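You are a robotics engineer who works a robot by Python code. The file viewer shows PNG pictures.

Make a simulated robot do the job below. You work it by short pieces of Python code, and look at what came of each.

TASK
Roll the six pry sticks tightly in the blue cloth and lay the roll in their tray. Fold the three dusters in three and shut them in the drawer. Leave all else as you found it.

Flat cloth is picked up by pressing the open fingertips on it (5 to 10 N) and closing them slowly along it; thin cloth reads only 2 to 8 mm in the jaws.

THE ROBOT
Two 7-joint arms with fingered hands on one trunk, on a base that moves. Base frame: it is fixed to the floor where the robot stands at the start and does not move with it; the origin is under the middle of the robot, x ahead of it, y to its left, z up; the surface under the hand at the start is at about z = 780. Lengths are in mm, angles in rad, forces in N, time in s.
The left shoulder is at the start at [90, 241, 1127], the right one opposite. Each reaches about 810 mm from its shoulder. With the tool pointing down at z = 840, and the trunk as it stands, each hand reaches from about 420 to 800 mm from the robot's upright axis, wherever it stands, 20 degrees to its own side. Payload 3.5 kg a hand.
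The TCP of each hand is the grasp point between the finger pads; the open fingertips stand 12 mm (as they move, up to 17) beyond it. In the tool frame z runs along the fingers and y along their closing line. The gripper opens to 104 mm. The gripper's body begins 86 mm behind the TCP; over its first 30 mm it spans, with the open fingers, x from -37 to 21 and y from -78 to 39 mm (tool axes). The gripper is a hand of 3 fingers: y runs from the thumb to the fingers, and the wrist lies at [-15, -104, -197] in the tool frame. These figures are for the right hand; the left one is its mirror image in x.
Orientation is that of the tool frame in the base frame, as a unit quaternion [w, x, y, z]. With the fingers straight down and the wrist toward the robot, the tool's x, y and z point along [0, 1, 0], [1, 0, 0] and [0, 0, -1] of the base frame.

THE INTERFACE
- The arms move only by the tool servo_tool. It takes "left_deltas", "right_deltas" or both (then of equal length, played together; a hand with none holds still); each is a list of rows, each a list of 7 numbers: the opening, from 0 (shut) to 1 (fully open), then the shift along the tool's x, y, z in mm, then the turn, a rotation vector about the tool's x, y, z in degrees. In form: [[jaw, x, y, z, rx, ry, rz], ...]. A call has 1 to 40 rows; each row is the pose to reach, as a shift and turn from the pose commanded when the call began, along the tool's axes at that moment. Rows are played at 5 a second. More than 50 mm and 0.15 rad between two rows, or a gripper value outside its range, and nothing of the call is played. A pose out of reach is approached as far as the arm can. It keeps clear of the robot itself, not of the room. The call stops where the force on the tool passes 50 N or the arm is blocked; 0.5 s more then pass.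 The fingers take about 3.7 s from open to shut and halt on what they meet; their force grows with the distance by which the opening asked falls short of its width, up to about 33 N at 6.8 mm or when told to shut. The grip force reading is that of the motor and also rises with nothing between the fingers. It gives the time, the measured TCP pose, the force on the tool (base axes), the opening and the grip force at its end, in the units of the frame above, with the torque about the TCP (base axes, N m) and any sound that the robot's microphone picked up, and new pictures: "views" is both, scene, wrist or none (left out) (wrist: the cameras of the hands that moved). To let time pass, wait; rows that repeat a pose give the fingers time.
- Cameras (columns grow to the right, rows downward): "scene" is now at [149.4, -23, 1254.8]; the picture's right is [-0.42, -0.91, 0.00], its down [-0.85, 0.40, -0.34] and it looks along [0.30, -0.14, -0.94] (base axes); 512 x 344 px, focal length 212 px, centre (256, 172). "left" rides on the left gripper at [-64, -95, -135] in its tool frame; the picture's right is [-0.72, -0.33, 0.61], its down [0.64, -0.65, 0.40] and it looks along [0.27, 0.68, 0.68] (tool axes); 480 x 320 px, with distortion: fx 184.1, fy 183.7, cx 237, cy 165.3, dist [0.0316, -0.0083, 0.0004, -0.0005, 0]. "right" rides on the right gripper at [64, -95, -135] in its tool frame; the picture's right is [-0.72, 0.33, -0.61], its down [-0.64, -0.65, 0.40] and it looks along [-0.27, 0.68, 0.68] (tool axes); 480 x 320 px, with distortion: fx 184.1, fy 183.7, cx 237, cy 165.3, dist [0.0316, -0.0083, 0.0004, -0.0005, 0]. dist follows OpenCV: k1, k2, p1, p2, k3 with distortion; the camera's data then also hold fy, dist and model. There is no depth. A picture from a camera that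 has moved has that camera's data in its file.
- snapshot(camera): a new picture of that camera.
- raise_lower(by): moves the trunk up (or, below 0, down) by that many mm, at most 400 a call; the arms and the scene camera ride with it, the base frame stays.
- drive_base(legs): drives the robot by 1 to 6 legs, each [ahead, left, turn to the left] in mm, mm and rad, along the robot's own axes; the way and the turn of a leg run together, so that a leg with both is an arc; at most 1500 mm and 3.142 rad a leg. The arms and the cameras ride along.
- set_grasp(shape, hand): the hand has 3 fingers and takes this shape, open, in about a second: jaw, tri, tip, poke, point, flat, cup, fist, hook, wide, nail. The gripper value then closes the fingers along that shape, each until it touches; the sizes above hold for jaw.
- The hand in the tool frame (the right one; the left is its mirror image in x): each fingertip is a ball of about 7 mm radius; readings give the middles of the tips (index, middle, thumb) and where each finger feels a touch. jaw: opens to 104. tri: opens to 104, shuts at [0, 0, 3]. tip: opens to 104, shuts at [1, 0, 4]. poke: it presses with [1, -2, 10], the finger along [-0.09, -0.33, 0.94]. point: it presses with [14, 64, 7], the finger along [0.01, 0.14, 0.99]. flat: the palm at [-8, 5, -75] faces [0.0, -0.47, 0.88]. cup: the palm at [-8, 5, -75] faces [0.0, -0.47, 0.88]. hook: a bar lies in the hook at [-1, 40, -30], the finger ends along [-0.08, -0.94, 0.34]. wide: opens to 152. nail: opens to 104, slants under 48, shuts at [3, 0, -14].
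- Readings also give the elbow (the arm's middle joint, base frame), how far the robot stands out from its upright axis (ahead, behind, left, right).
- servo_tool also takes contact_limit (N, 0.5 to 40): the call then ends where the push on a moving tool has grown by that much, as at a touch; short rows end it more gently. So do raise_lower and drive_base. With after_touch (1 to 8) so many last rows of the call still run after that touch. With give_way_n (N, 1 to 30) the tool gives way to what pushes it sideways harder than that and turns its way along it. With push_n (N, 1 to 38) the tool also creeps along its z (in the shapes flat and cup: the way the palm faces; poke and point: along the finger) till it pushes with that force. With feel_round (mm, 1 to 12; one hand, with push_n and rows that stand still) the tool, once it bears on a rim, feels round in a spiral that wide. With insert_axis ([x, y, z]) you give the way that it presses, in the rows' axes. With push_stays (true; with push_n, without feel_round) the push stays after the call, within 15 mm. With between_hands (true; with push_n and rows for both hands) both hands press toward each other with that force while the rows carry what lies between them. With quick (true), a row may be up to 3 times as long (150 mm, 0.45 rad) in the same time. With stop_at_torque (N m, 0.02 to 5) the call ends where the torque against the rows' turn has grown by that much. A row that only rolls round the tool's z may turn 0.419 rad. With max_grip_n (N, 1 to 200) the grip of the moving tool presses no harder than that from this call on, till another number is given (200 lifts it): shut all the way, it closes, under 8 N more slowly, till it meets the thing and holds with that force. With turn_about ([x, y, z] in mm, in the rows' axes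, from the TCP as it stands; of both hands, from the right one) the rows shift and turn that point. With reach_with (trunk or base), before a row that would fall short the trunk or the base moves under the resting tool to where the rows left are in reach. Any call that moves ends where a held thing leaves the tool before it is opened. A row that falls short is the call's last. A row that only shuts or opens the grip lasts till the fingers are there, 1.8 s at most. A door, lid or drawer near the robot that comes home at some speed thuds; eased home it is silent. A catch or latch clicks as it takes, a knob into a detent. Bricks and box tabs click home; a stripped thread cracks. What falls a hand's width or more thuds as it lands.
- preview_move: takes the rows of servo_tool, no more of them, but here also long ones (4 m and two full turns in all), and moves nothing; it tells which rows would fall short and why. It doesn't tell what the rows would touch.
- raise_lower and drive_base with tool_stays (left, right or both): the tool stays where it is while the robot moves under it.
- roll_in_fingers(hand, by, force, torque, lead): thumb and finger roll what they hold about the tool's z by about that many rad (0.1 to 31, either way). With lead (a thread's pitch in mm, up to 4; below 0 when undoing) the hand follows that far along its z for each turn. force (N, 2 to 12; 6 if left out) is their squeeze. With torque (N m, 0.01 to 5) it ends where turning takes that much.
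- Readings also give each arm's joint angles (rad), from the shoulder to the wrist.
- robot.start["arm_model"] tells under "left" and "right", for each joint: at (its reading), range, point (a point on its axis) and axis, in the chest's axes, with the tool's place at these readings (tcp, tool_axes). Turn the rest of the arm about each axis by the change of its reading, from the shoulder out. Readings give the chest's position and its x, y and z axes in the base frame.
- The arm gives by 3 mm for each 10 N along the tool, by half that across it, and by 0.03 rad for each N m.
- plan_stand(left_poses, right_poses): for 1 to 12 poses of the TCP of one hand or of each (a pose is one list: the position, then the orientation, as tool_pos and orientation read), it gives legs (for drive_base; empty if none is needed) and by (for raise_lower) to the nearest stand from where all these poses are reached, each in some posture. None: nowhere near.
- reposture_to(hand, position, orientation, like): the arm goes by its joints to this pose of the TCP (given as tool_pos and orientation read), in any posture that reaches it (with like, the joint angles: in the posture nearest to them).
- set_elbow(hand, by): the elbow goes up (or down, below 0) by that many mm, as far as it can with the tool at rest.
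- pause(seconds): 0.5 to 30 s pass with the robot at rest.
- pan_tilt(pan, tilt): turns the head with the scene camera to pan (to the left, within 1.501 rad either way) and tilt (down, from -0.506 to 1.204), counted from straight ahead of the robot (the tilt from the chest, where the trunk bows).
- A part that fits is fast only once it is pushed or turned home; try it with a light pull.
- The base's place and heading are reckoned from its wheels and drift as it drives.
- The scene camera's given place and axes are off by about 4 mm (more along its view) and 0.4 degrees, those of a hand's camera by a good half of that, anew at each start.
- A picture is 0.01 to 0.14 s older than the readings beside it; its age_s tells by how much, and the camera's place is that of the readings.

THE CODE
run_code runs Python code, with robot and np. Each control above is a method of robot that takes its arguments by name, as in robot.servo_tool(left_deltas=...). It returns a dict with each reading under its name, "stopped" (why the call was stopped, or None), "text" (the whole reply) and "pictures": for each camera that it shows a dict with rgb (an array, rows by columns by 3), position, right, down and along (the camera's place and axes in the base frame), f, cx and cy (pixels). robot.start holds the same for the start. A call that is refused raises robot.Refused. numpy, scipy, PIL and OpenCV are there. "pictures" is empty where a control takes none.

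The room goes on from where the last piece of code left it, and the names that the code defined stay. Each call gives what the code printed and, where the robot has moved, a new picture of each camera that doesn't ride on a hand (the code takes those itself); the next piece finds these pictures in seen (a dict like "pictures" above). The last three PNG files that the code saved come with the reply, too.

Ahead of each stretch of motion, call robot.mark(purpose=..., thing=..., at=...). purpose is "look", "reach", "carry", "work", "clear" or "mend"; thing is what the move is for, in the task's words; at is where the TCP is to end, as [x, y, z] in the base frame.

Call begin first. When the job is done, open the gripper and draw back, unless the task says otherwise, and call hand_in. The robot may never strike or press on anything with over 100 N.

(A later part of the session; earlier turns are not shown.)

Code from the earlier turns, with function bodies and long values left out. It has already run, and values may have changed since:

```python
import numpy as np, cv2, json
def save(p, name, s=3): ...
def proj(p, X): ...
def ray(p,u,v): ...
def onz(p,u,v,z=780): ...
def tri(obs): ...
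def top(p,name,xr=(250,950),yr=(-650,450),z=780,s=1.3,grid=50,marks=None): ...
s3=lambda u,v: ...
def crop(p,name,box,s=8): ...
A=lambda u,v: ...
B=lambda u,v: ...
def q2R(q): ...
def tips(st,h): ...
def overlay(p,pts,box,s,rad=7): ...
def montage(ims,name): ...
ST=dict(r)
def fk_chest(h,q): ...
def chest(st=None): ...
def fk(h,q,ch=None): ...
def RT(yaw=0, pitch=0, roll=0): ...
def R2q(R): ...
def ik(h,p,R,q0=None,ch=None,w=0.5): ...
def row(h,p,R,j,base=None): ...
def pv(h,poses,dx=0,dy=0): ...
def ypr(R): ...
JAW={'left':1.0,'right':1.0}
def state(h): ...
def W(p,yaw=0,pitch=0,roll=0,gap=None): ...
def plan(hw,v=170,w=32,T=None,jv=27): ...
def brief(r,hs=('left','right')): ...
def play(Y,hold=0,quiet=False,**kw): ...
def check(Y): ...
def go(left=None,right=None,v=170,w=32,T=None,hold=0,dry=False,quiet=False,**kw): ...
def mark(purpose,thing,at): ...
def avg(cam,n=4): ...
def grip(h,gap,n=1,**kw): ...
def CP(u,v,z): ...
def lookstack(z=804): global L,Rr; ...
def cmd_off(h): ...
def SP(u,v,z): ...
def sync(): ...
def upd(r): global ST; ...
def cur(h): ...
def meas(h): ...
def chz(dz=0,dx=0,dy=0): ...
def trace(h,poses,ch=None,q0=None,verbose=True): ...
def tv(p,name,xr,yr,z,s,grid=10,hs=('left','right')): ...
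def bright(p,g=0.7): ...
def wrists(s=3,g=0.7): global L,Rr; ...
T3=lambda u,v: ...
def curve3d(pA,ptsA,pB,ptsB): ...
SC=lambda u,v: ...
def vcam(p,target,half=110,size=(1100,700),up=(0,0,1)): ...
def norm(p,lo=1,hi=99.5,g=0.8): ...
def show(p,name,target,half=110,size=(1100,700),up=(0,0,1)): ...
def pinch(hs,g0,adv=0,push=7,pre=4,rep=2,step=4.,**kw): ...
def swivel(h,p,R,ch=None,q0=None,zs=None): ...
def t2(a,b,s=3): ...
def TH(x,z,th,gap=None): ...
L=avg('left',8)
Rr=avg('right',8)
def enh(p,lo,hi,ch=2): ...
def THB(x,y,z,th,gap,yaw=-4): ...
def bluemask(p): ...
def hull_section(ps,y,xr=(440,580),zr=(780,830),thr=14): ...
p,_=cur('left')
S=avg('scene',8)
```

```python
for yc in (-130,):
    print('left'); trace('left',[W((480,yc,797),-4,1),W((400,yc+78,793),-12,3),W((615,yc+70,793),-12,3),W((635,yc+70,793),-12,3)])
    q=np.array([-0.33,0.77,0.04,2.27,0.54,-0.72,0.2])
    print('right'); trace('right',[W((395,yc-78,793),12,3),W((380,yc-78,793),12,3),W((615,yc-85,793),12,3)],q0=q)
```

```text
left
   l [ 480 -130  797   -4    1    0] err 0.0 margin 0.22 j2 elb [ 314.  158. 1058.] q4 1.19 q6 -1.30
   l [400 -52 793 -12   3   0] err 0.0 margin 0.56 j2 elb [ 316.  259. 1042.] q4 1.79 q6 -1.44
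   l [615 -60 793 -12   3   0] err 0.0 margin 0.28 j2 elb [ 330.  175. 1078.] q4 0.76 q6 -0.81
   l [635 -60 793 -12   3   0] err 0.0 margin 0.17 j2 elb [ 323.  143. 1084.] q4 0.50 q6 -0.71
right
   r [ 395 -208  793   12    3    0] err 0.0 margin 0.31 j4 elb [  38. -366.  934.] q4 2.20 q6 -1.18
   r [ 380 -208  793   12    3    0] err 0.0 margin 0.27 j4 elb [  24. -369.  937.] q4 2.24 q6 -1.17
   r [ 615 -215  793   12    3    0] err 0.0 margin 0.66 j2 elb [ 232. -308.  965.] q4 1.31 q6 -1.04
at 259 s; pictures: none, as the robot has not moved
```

```python
mark('mend','roll of pry sticks: take it back to the bench to wrap it tighter',[534,162,796.5])
r=go(left=[W((535,175,850),-5,1,0,86),W((534,162,815),-5,1,0,86),W((534,162,800),-5,1,0,84)],T=[0.7,0.5,0.4])
r=go(left=[W((534,162,796.6),-5,1,0,78),W((534,162,796.6),-5,1,0,15)],T=[0.4,2.2],hold=1,max_grip_n=12)
print(tips(ST,'left').round(1))
wrists(); save(bright(L),'a.png',3); show(Rr,'b.png',(535,55,805),80)
```

```text
t 261.2 stopped: None
  left [533.8, 162.1, 799.9] [-4.6  0.9  0.3] F [-0.2, -0.2, 0.2] gap 82.5 grip 0.1 elb [286.0, 408.0, 1087.0]
  + left joints allow a turn about the tool's z of [0.698, -2.269]
t 265.5 stopped: None
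  left [533.8, 162.1, 796.6] [-5.2  0.9 -0.2] F [0.4, -0.4, 0.0] gap 33.3 grip 11.6 elb [285.0, 409.0, 1086.0]
  + left_mean force [-0.02, 0.0, 0.26]
  + left_touch [[-5.9, 20.7, 1.0], [10.7, 19.7, 1.4], None]
  + right_mean force [0.43, 0.12, 0.39]
  + left joints allow a turn about the tool's z of [0.698, -2.269]
[[558.3 154.8 792.9]
 [560.9 171.2 793.2]
 [517.4 163.2 794.3]]
at 266 s; pictures: scene, a.png, b.png
```

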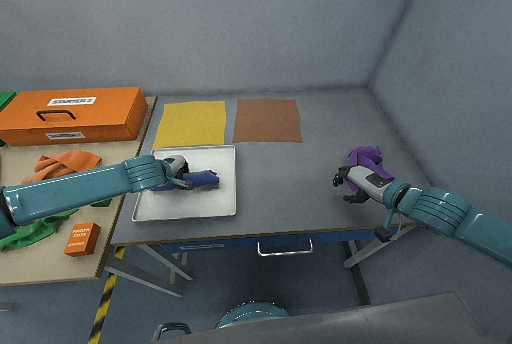

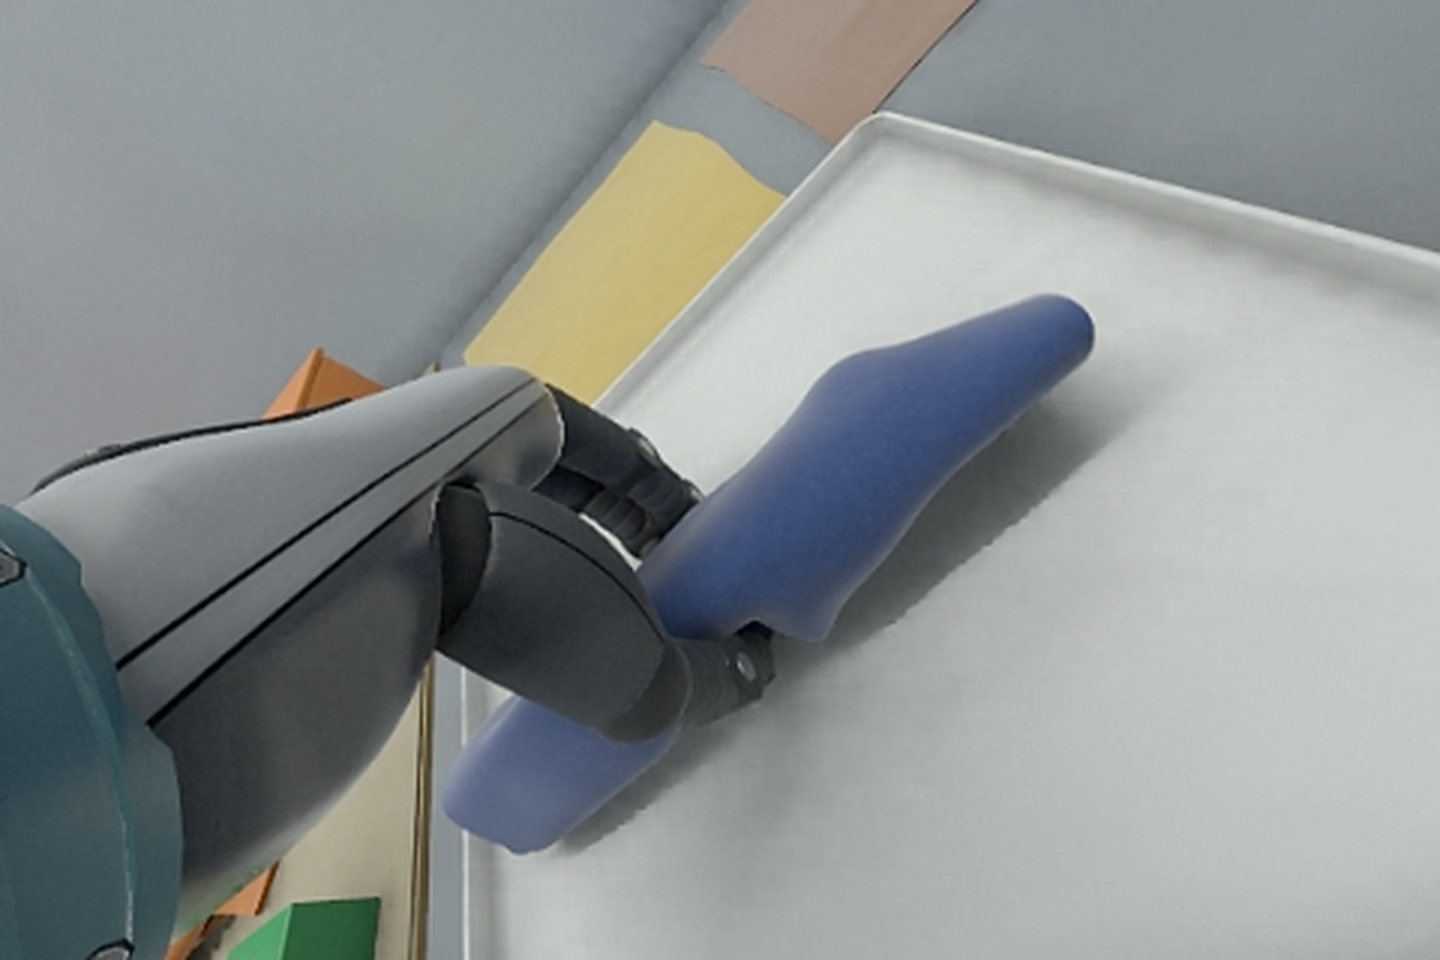

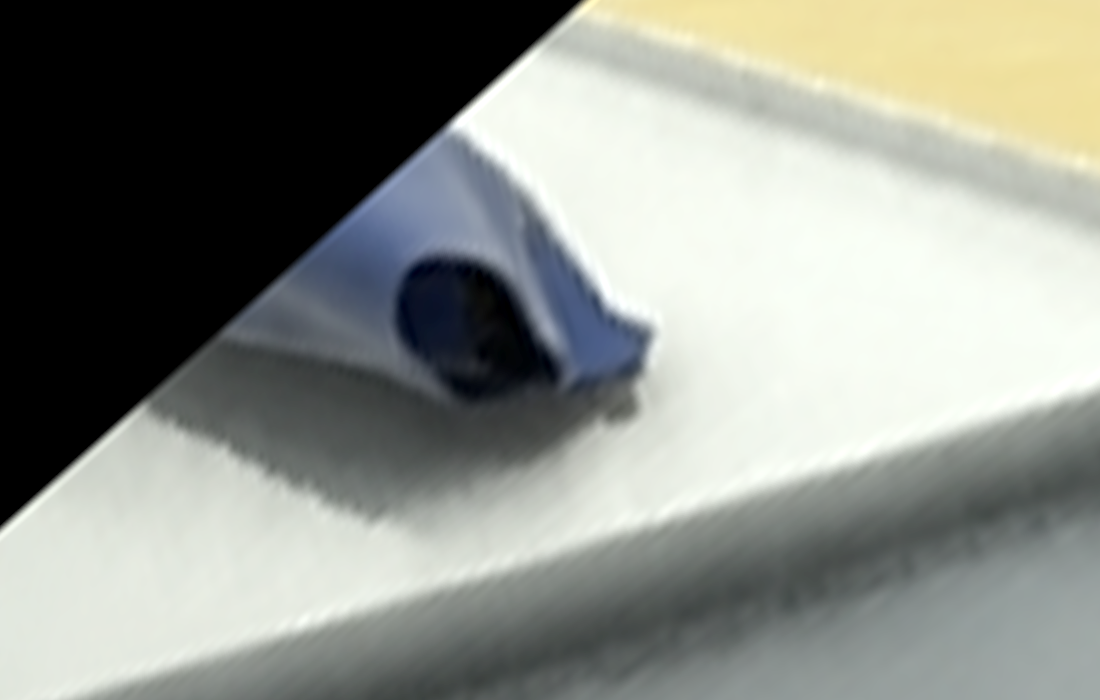

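```python
S=avg('scene',8); L=avg('left',8); Rr=avg('right',8)
top(bright(L),'tl.png',(460,610),(0,300),803,3.6,10); crop(bright(S),'s.png',(130,140,240,215),9)
q=dict(Rr); q['rgb']=(255*(np.clip(Rr['rgb']/110.,0,1))**0.6).astype(np.uint8); crop(q,'c.png',(95,10,150,55),18)
```

```text
at 268 s; pictures: tl.png, s.png, c.png
```

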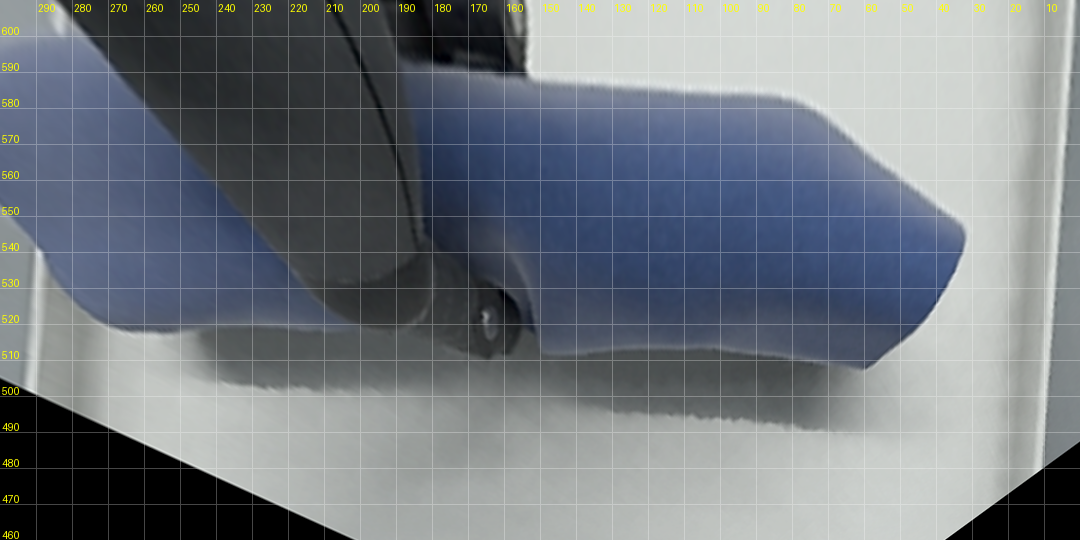

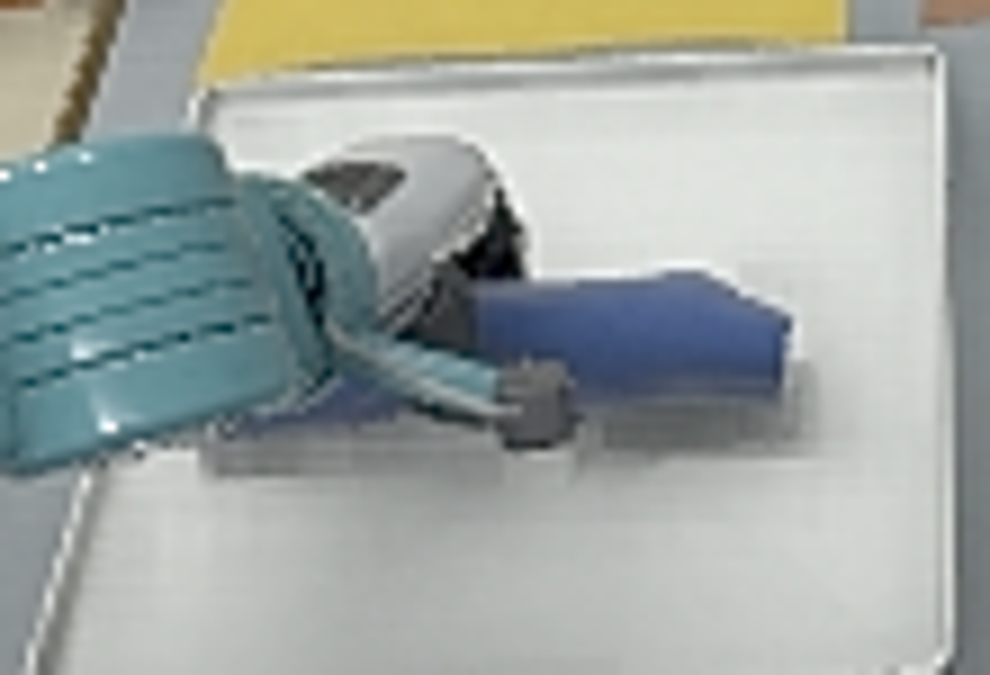

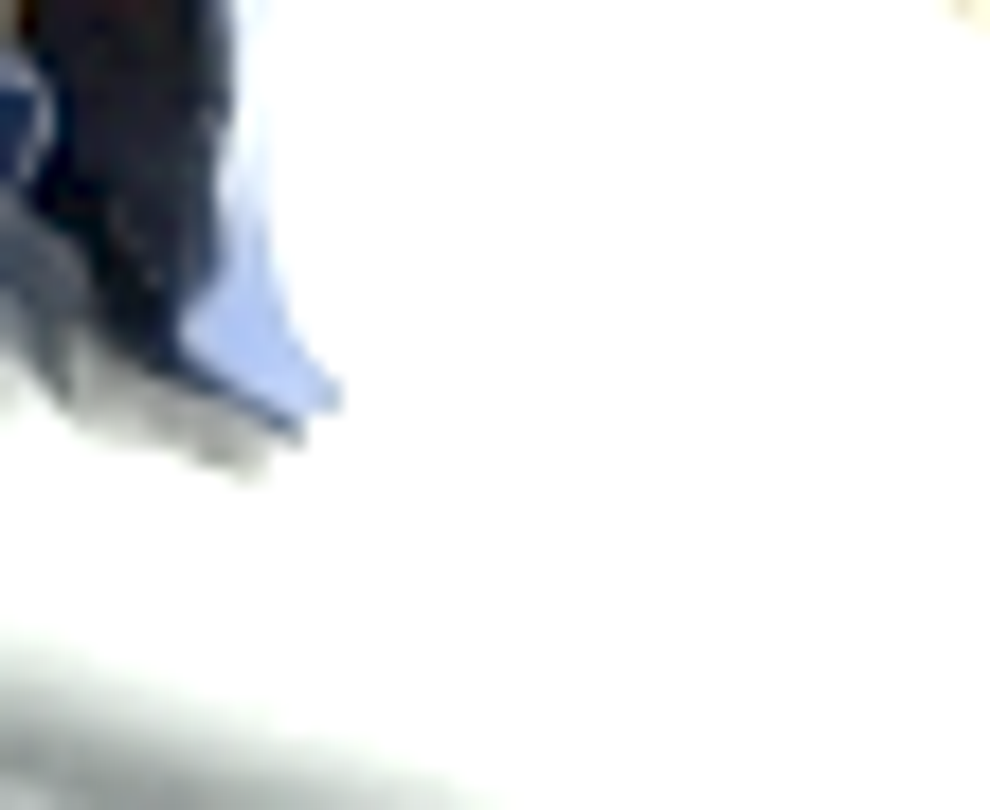

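```python
r=robot.snapshot(camera='left'); print({k:r[k] for k in r if k.startswith('left') or k=='time'})
wrists(); save(bright(L),'a.png',3); show(Rr,'b.png',(535,65,812),70)
```

```text
{}
at 268 s; pictures: a.png, b.png
```

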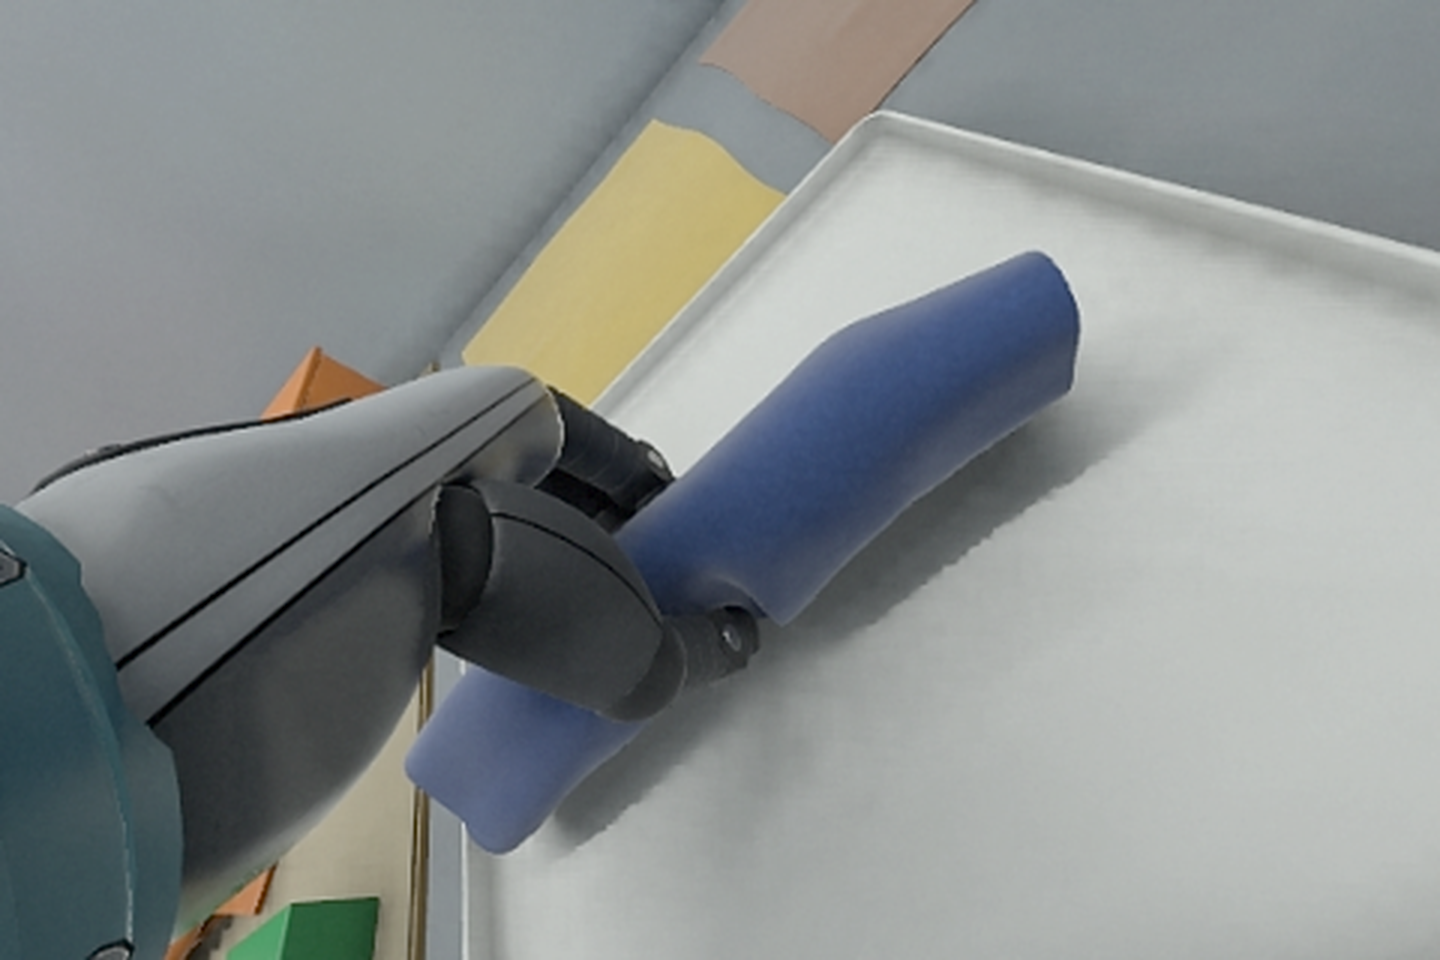

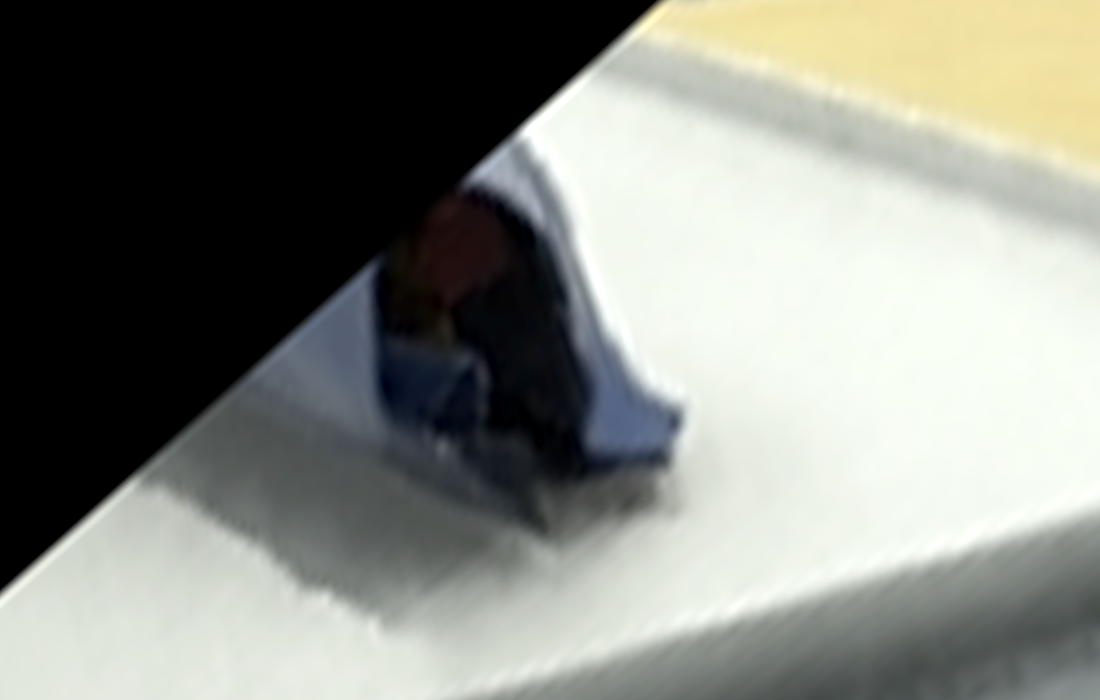

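```python
r=upd(robot.pause(seconds=0.5)); brief(r,['left']); print(tips(ST,'left').round(1), r['left_fingertips'])
L=avg('left',8); Rr=avg('right',8); S=avg('scene',8)
def t2s(a,b): return tri([(L,(a[0]+.5)/3-.5,(a[1]+.5)/3-.5),(S,b[0],b[1])])
print(t2s((1035,252),(130+790/9-.5,140+320/9-.5)), t2s((1072,390),(130+782/9-.5,140+395/9-.5)), t2s((835,335),(130+690/9-.5,140+272/9-.5)))
q=dict(Rr); q['rgb']=(255*(np.clip(Rr['rgb']/200.,0,1))**0.5).astype(np.uint8); crop(q,'c.png',(70,0,125,45),18)
```

```text
t 268.5 stopped: None
  left [533.8, 162.1, 796.4] [-5.2  0.7 -0.2] F [0.3, -0.5, 0.1] gap 18.6 grip 11.8 elb [285.0, 409.0, 1086.0]
  + left_mean force [0.35, -0.43, 0.19]
  + left_touch [[-6.6, 12.5, 0.3], [10.8, 11.9, -1.7], None]
  + right_mean force [0.36, 0.1, 0.35]
[[548.5 154.6 793.8]
 [551.8 171.4 794. ]
 [524.7 161.  795.7]] [[-6.1, 15.3, 2.8], [10.9, 17.1, 2.6], [-1.9, -9.0, 0.6]]
(array([514.13309414,  53.04195555, 837.95317599]), array([0.1, 0.1])) (array([505.04720889,  60.8120961 , 807.20608259]), array([0.5, 0.5])) (array([540.76967795,  86.16326088, 836.37435474]), array([0.6, 0.6]))
at 268 s; pictures: scene, c.png
```

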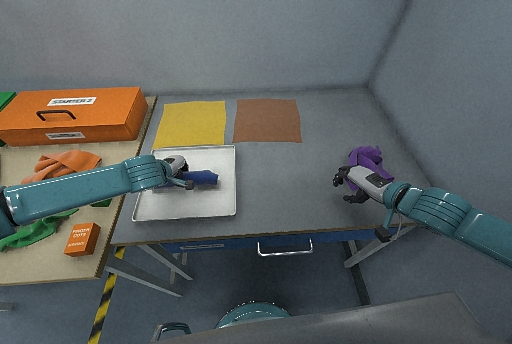

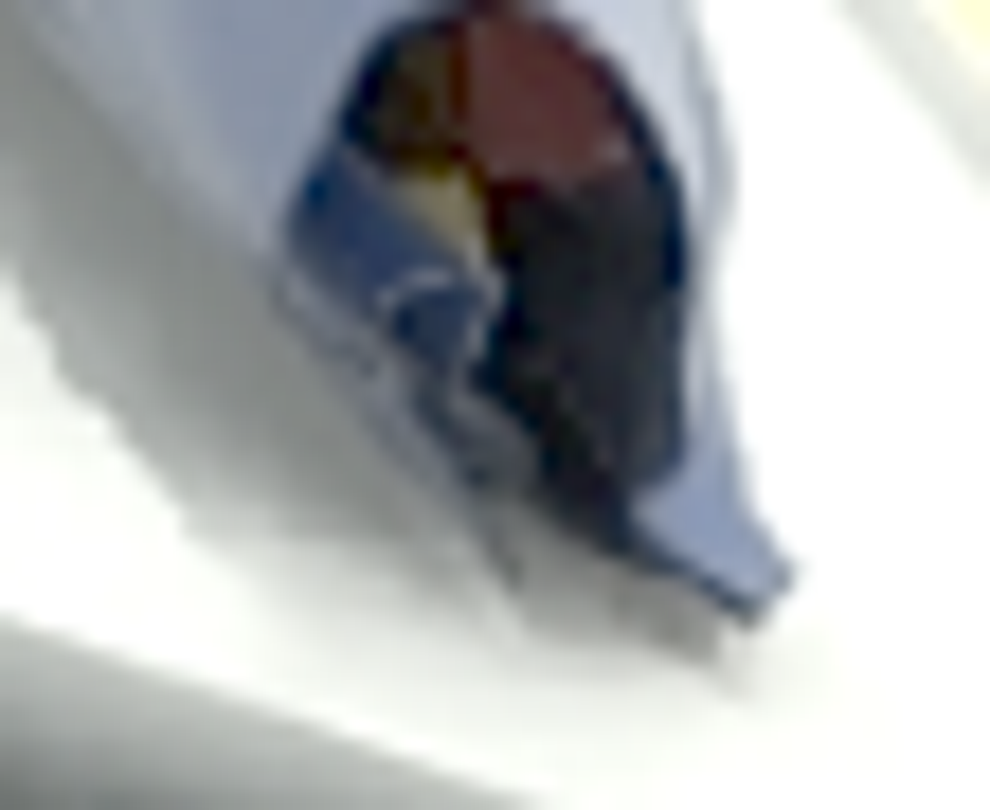

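```python
mark('mend','roll of pry sticks: take it back to the bench to wrap it tighter',[470,-130,797])
r=go(left=[W((533,160,815),-5,1,0),W((525,140,850),-5,0,0),W((500,70,868),-5,-3,0)],T=[0.7,0.7,0.8])
print(tips(ST,'left').round(1))
wrists(); save(bright(L),'a.png',3); show(Rr,'b.png',(500,10,850),110)
```

```text
t 271.1 stopped: None
  left [499.4, 69.4, 868.1] [-4.8 -2.6  0.1] F [0.0, -0.2, -1.7] gap 18.0 grip 12.0 elb [324.0, 358.0, 1106.0]
  + left_touch [[-6.0, 11.9, -0.5], [10.5, 12.0, -1.0], None]
  + left joints allow a turn about the tool's z of [2.618, -2.269]
[[514.8  62.  863.6]
 [517.2  78.9 864.7]
 [490.3  68.3 867.9]]
at 271 s; pictures: scene, a.png, b.png
```

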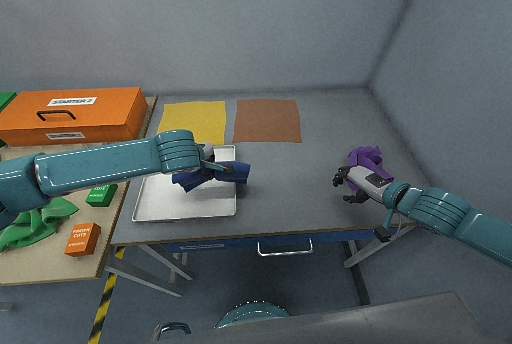

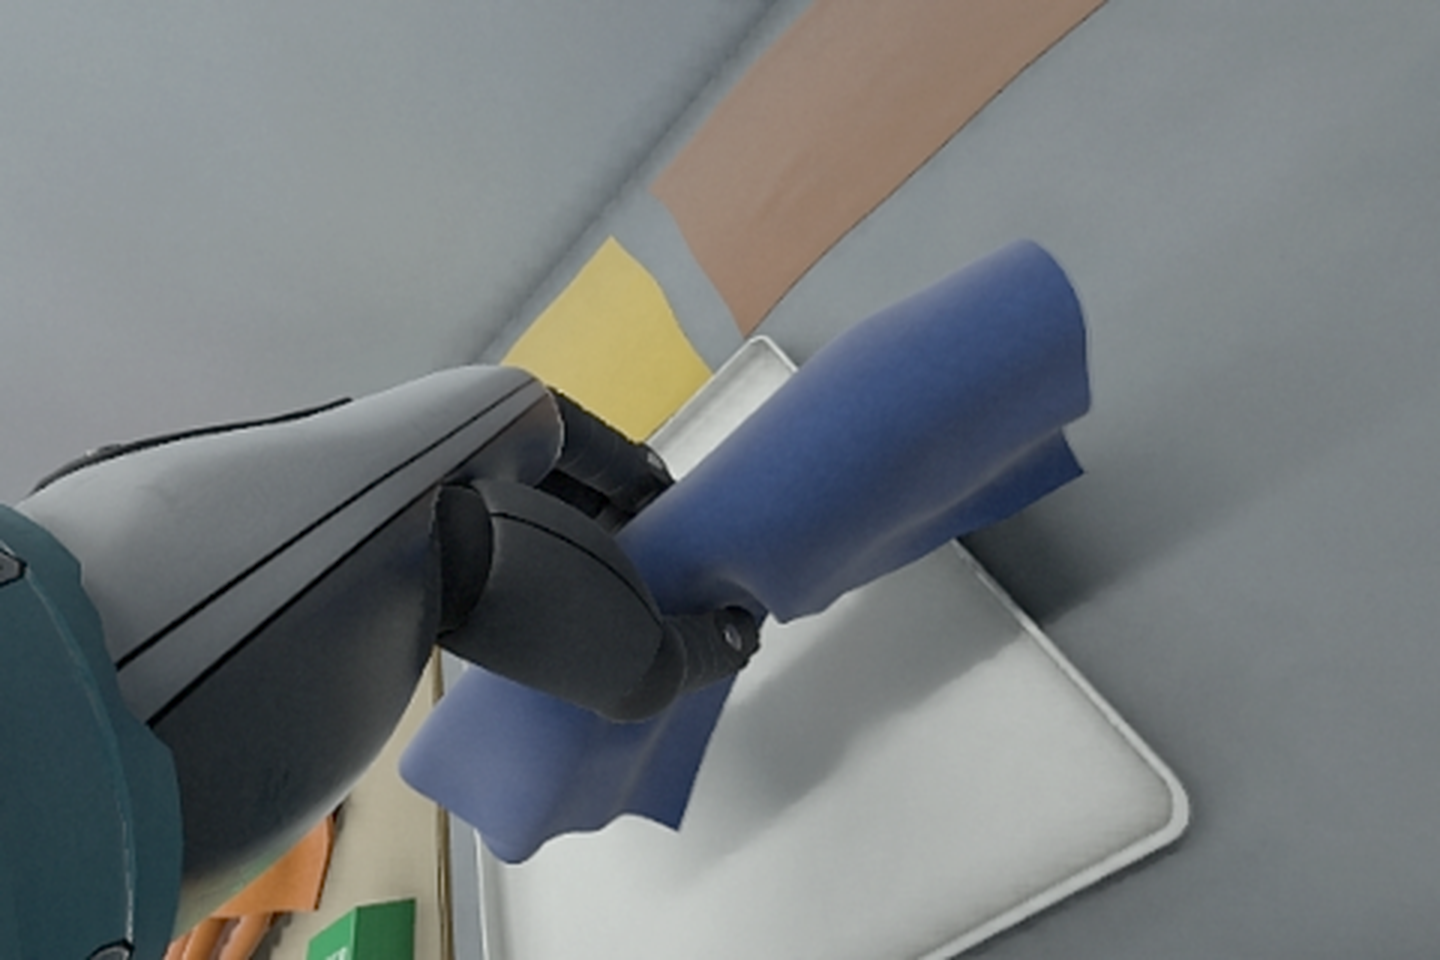

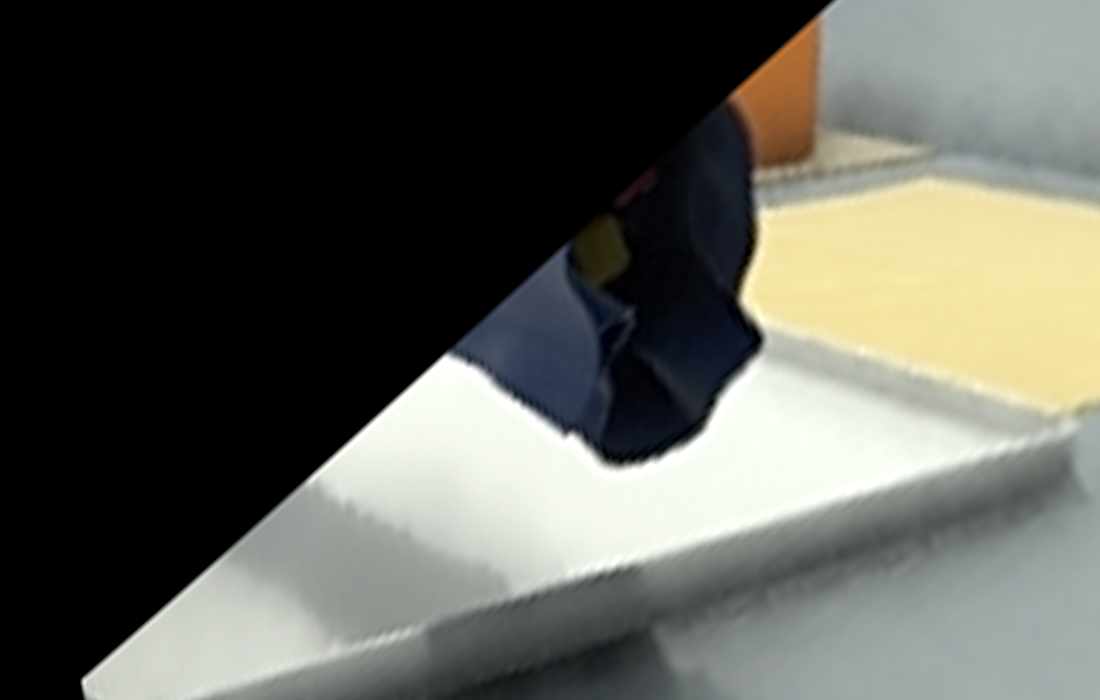

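```python
r=go(left=[W((450,-50,868),-5,-3,0),W((428,-122,850),-5,-3,0),W((445,-130,824),-5,-3,0),W((478,-131,803),-5,-2,0)],T=[0.9,0.8,0.5,0.6])
r=go(left=[W((490,-132,793),-5,0,0)],T=[0.6],contact_limit=4)
print(tips(ST,'left').round(1))
wrists(); save(bright(L),'a.png',3); save(bright(Rr),'b.png',3)
```

```text
t 275.0 stopped: None
  left [477.0, -130.8, 803.8] [-5.3 -2.1 -0.1] F [-0.5, -0.4, -1.1] gap 18.0 grip 11.9 elb [315.0, 160.0, 1057.0]
  + left_touch [[-5.9, 12.0, 0.0], [11.1, 12.4, -1.0], None]
  + left joints allow a turn about the tool's z of [1.047, -0.524]
t 276.2 stopped: None
  left [490.3, -132.1, 793.1] [-4.9  0.1 -0.2] F [-0.7, -0.9, -0.9] gap 18.0 grip 11.6 elb [311.0, 154.0, 1054.0]
  + left_touch [[-6.3, 12.4, 0.0], [11.1, 11.8, -1.8], None]
  + left joints allow a turn about the tool's z of [1.047, -0.349]
[[ 505.9 -139.6  789.4]
 [ 508.3 -122.7  790.5]
 [ 481.2 -133.2  792.5]]
at 276 s; pictures: scene, a.png, b.png
```

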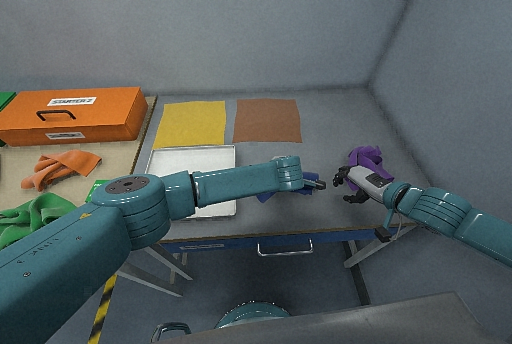

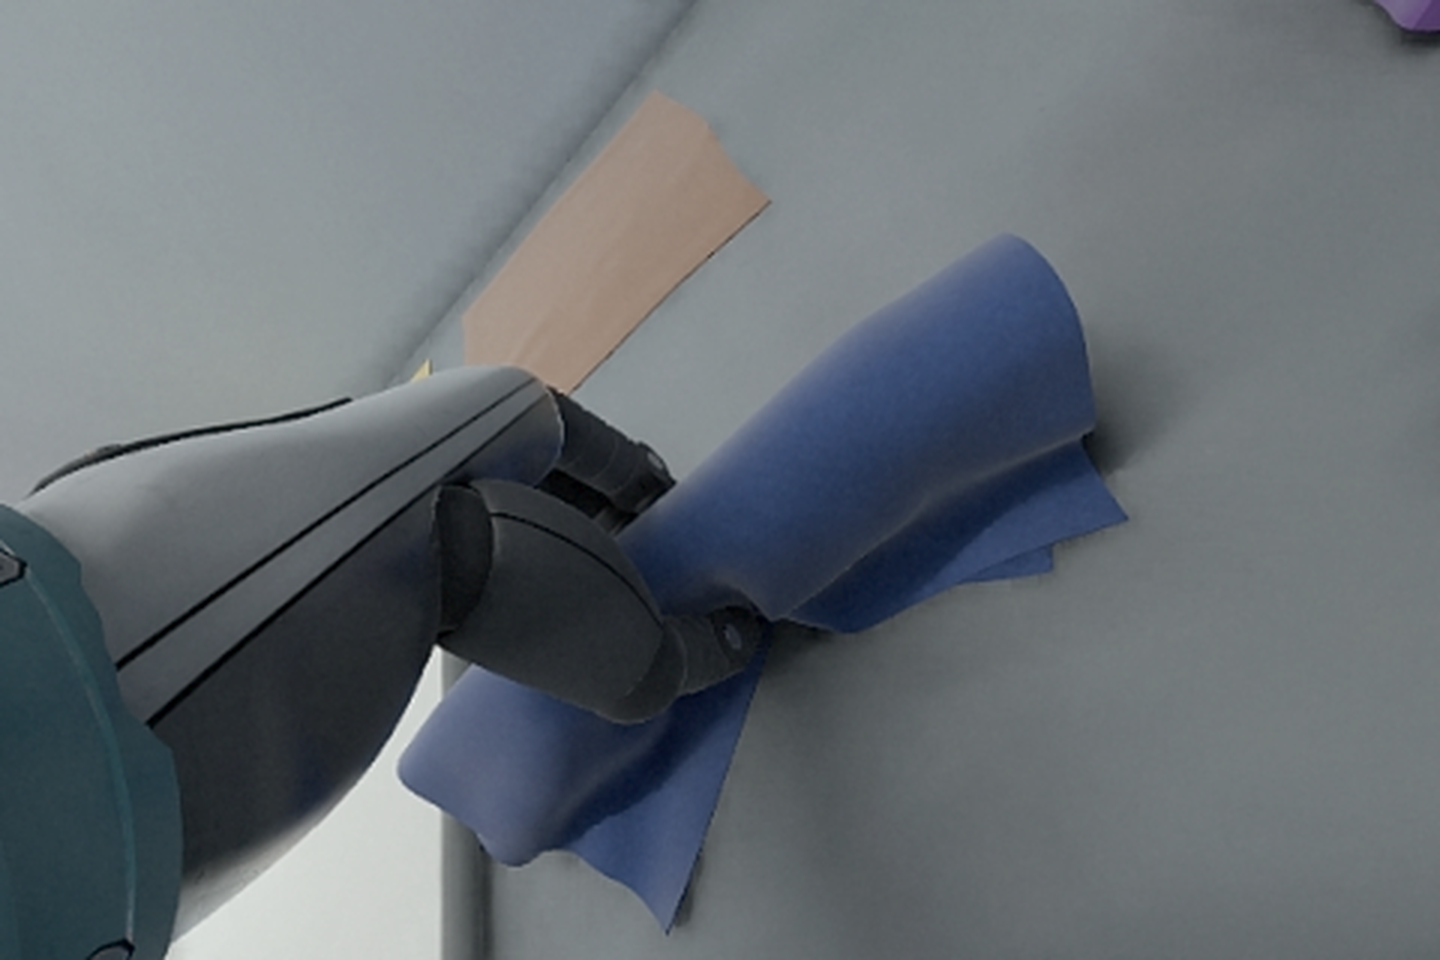

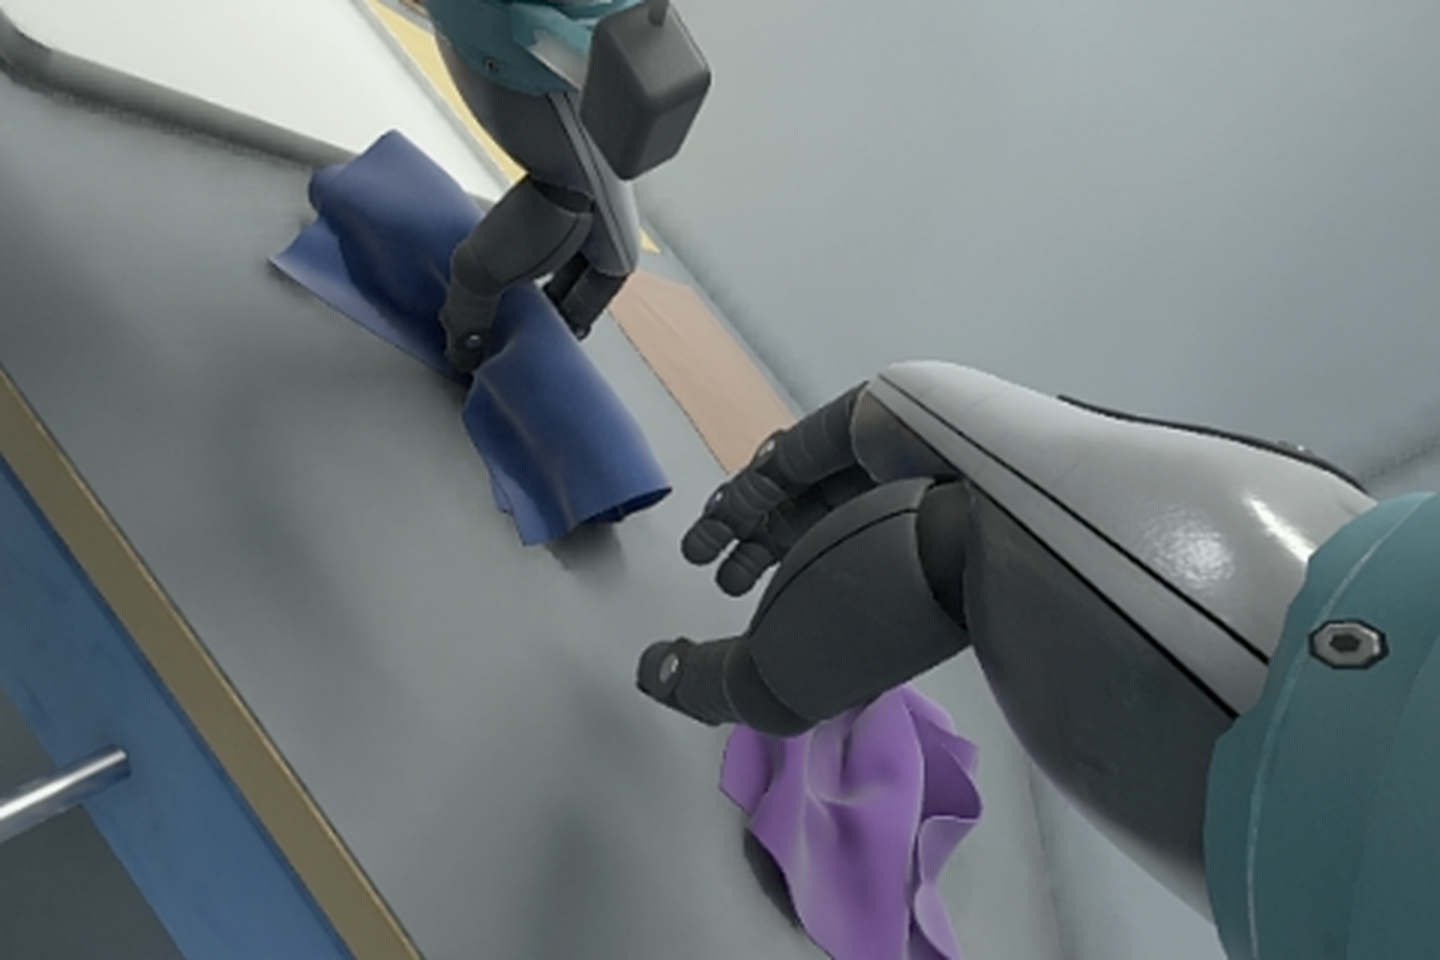

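```python
JAW['left']=18/104
r=go(left=[W((492,-132,792.5),-5,0,0,36),W((493,-132,793),-5,0,0,48),W((493,-132,815),-5,0,0,58),W((480,-105,865),-8,3,0,52)],T=[0.9,0.8,0.7,0.8],max_grip_n=200)
wrists(); save(bright(L),'a.png',3); save(bright(Rr),'b.png',3)
top(bright(L),'tl.png',(400,580),(-270,10),795,3.6,10)
```

```text
t 280.6 stopped: None
  left [480.0, -104.6, 865.3] [-8.   3.2 -0. ] F [-0.3, -0.8, -0.5] gap 51.6 grip 0.1 elb [336.0, 203.0, 1077.0]
  + left joints allow a turn about the tool's z of [2.094, -0.873]
at 281 s; pictures: scene, a.png, b.png, tl.png
```

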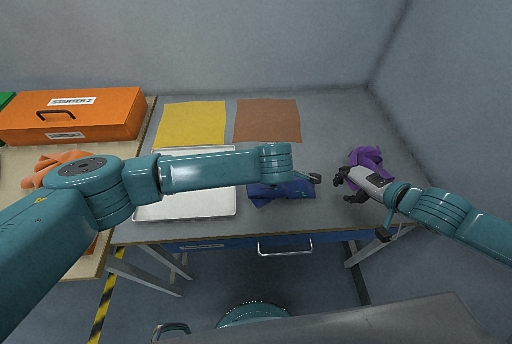

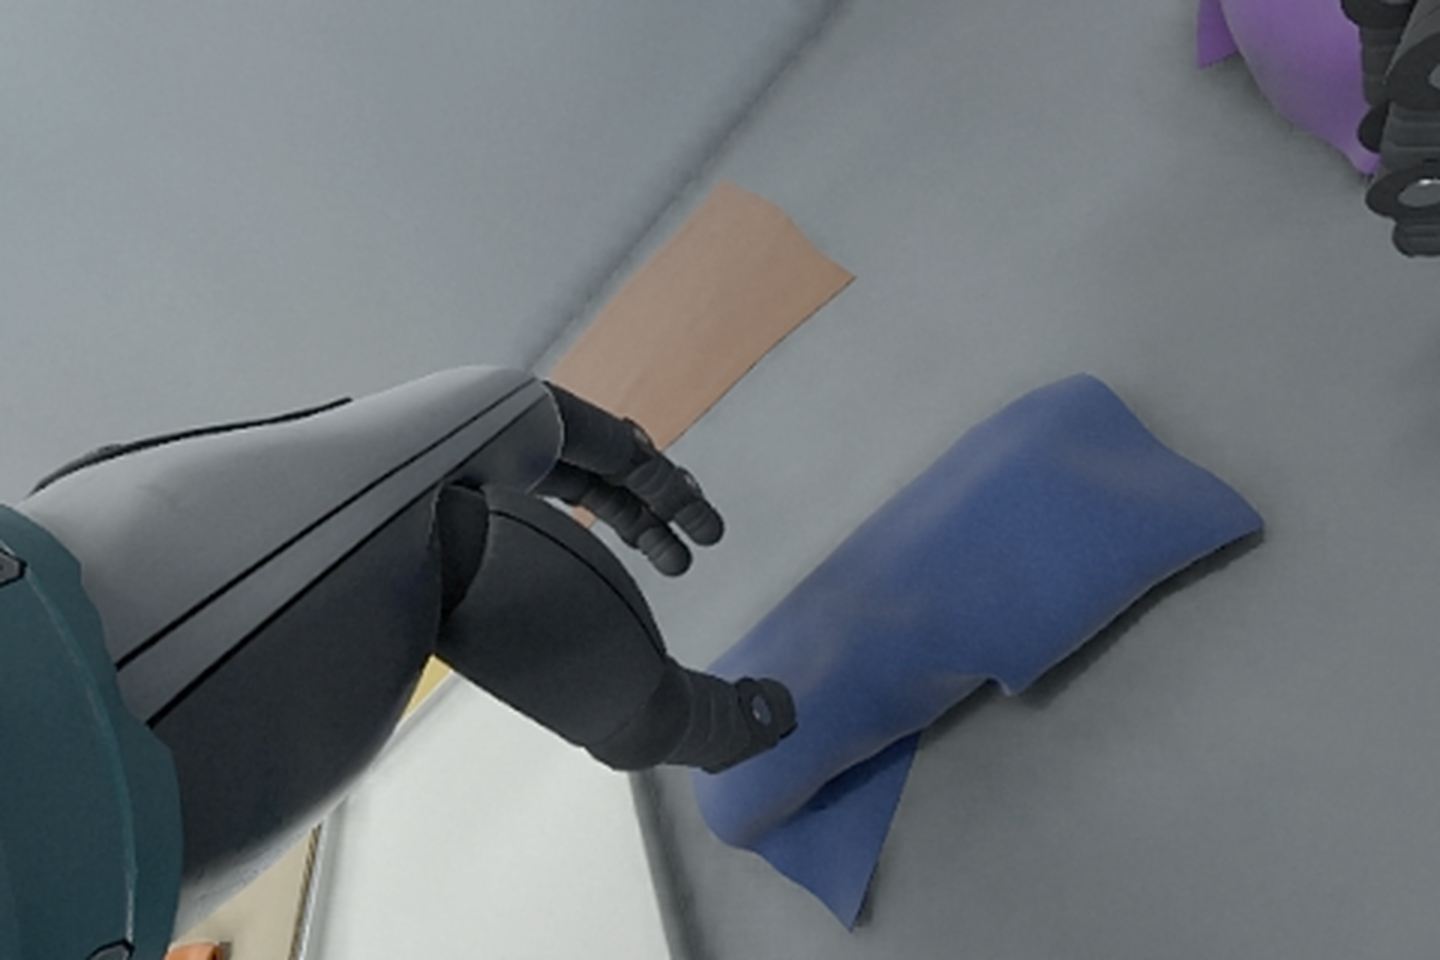

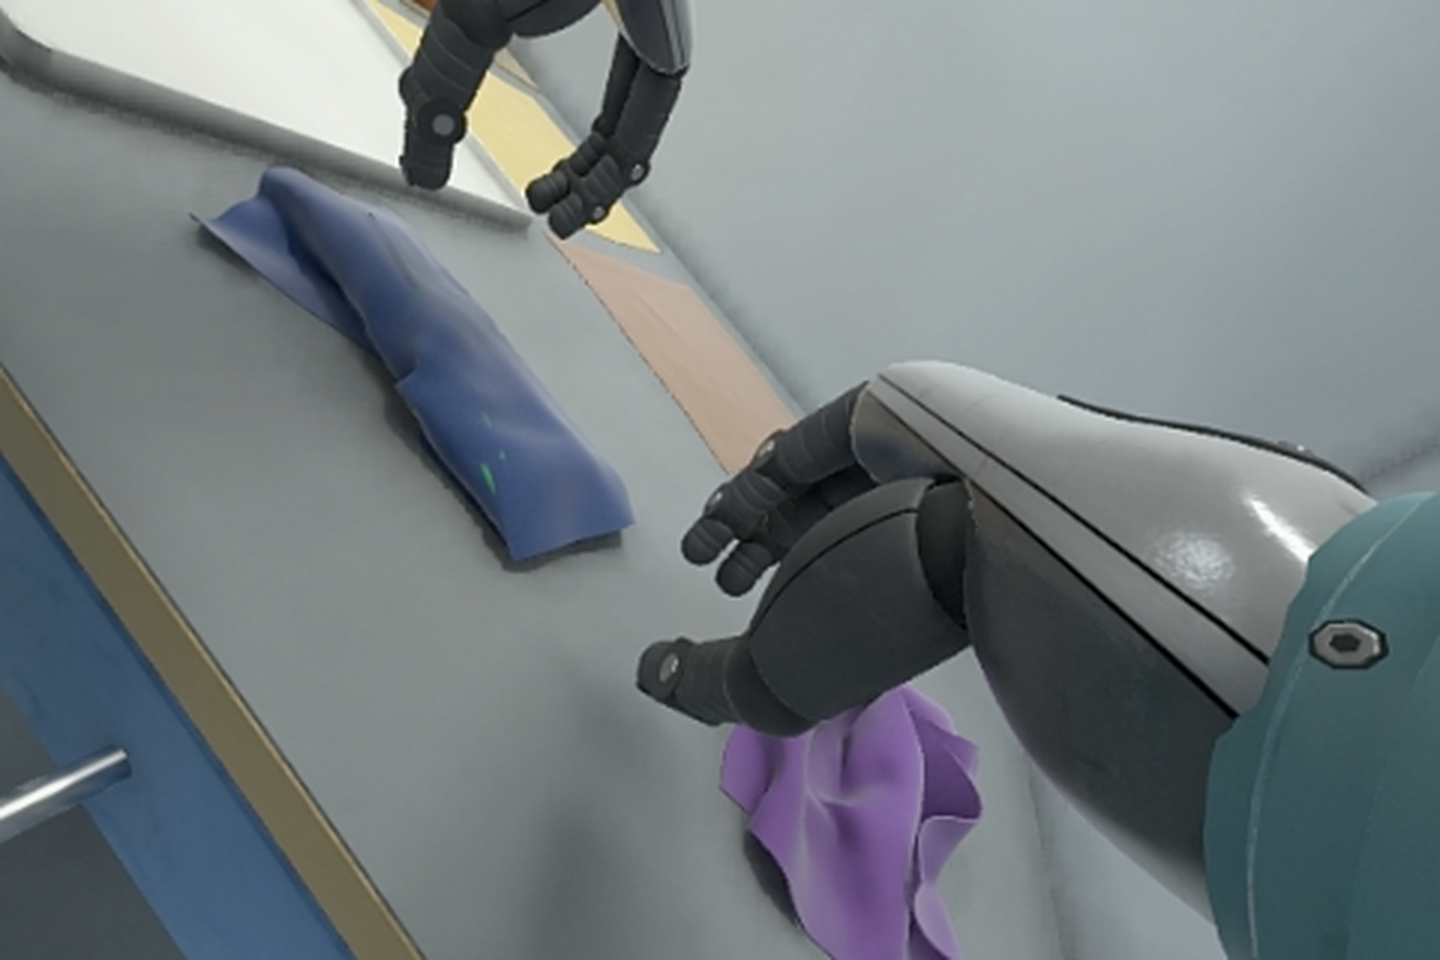

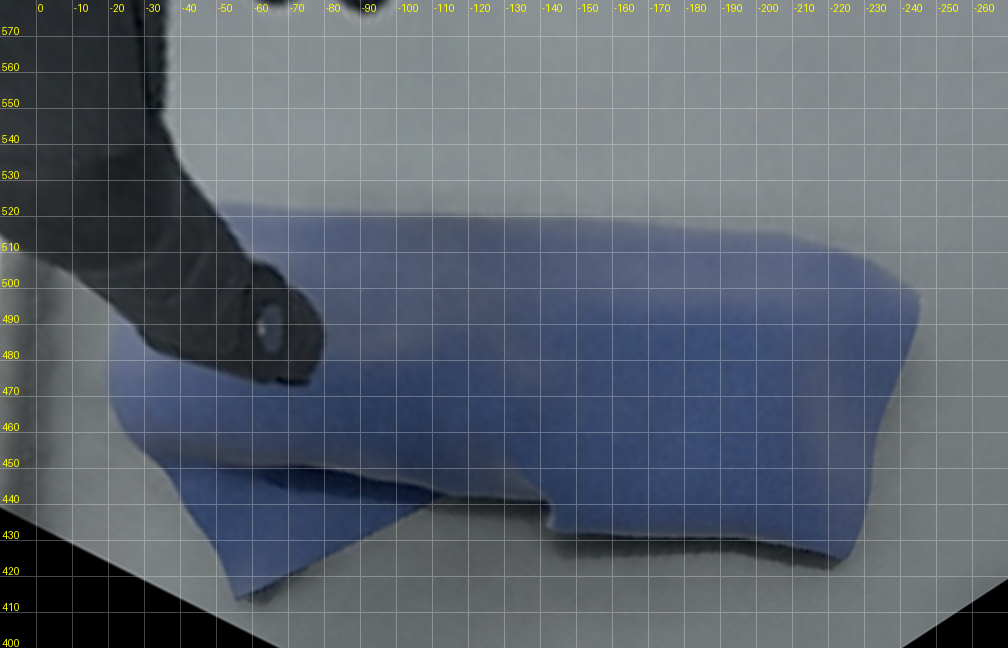

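```python
Rr=avg('right',8); L=avg('left',8)
show(Rr,'b.png',(455,-200,792),70); show(Rr,'c.png',(450,-90,795),70); top(bright(Rr),'tr.png',(400,540),(-270,10),790,3.6,10)
```

```text
at 281 s; pictures: b.png, c.png, tr.png
```

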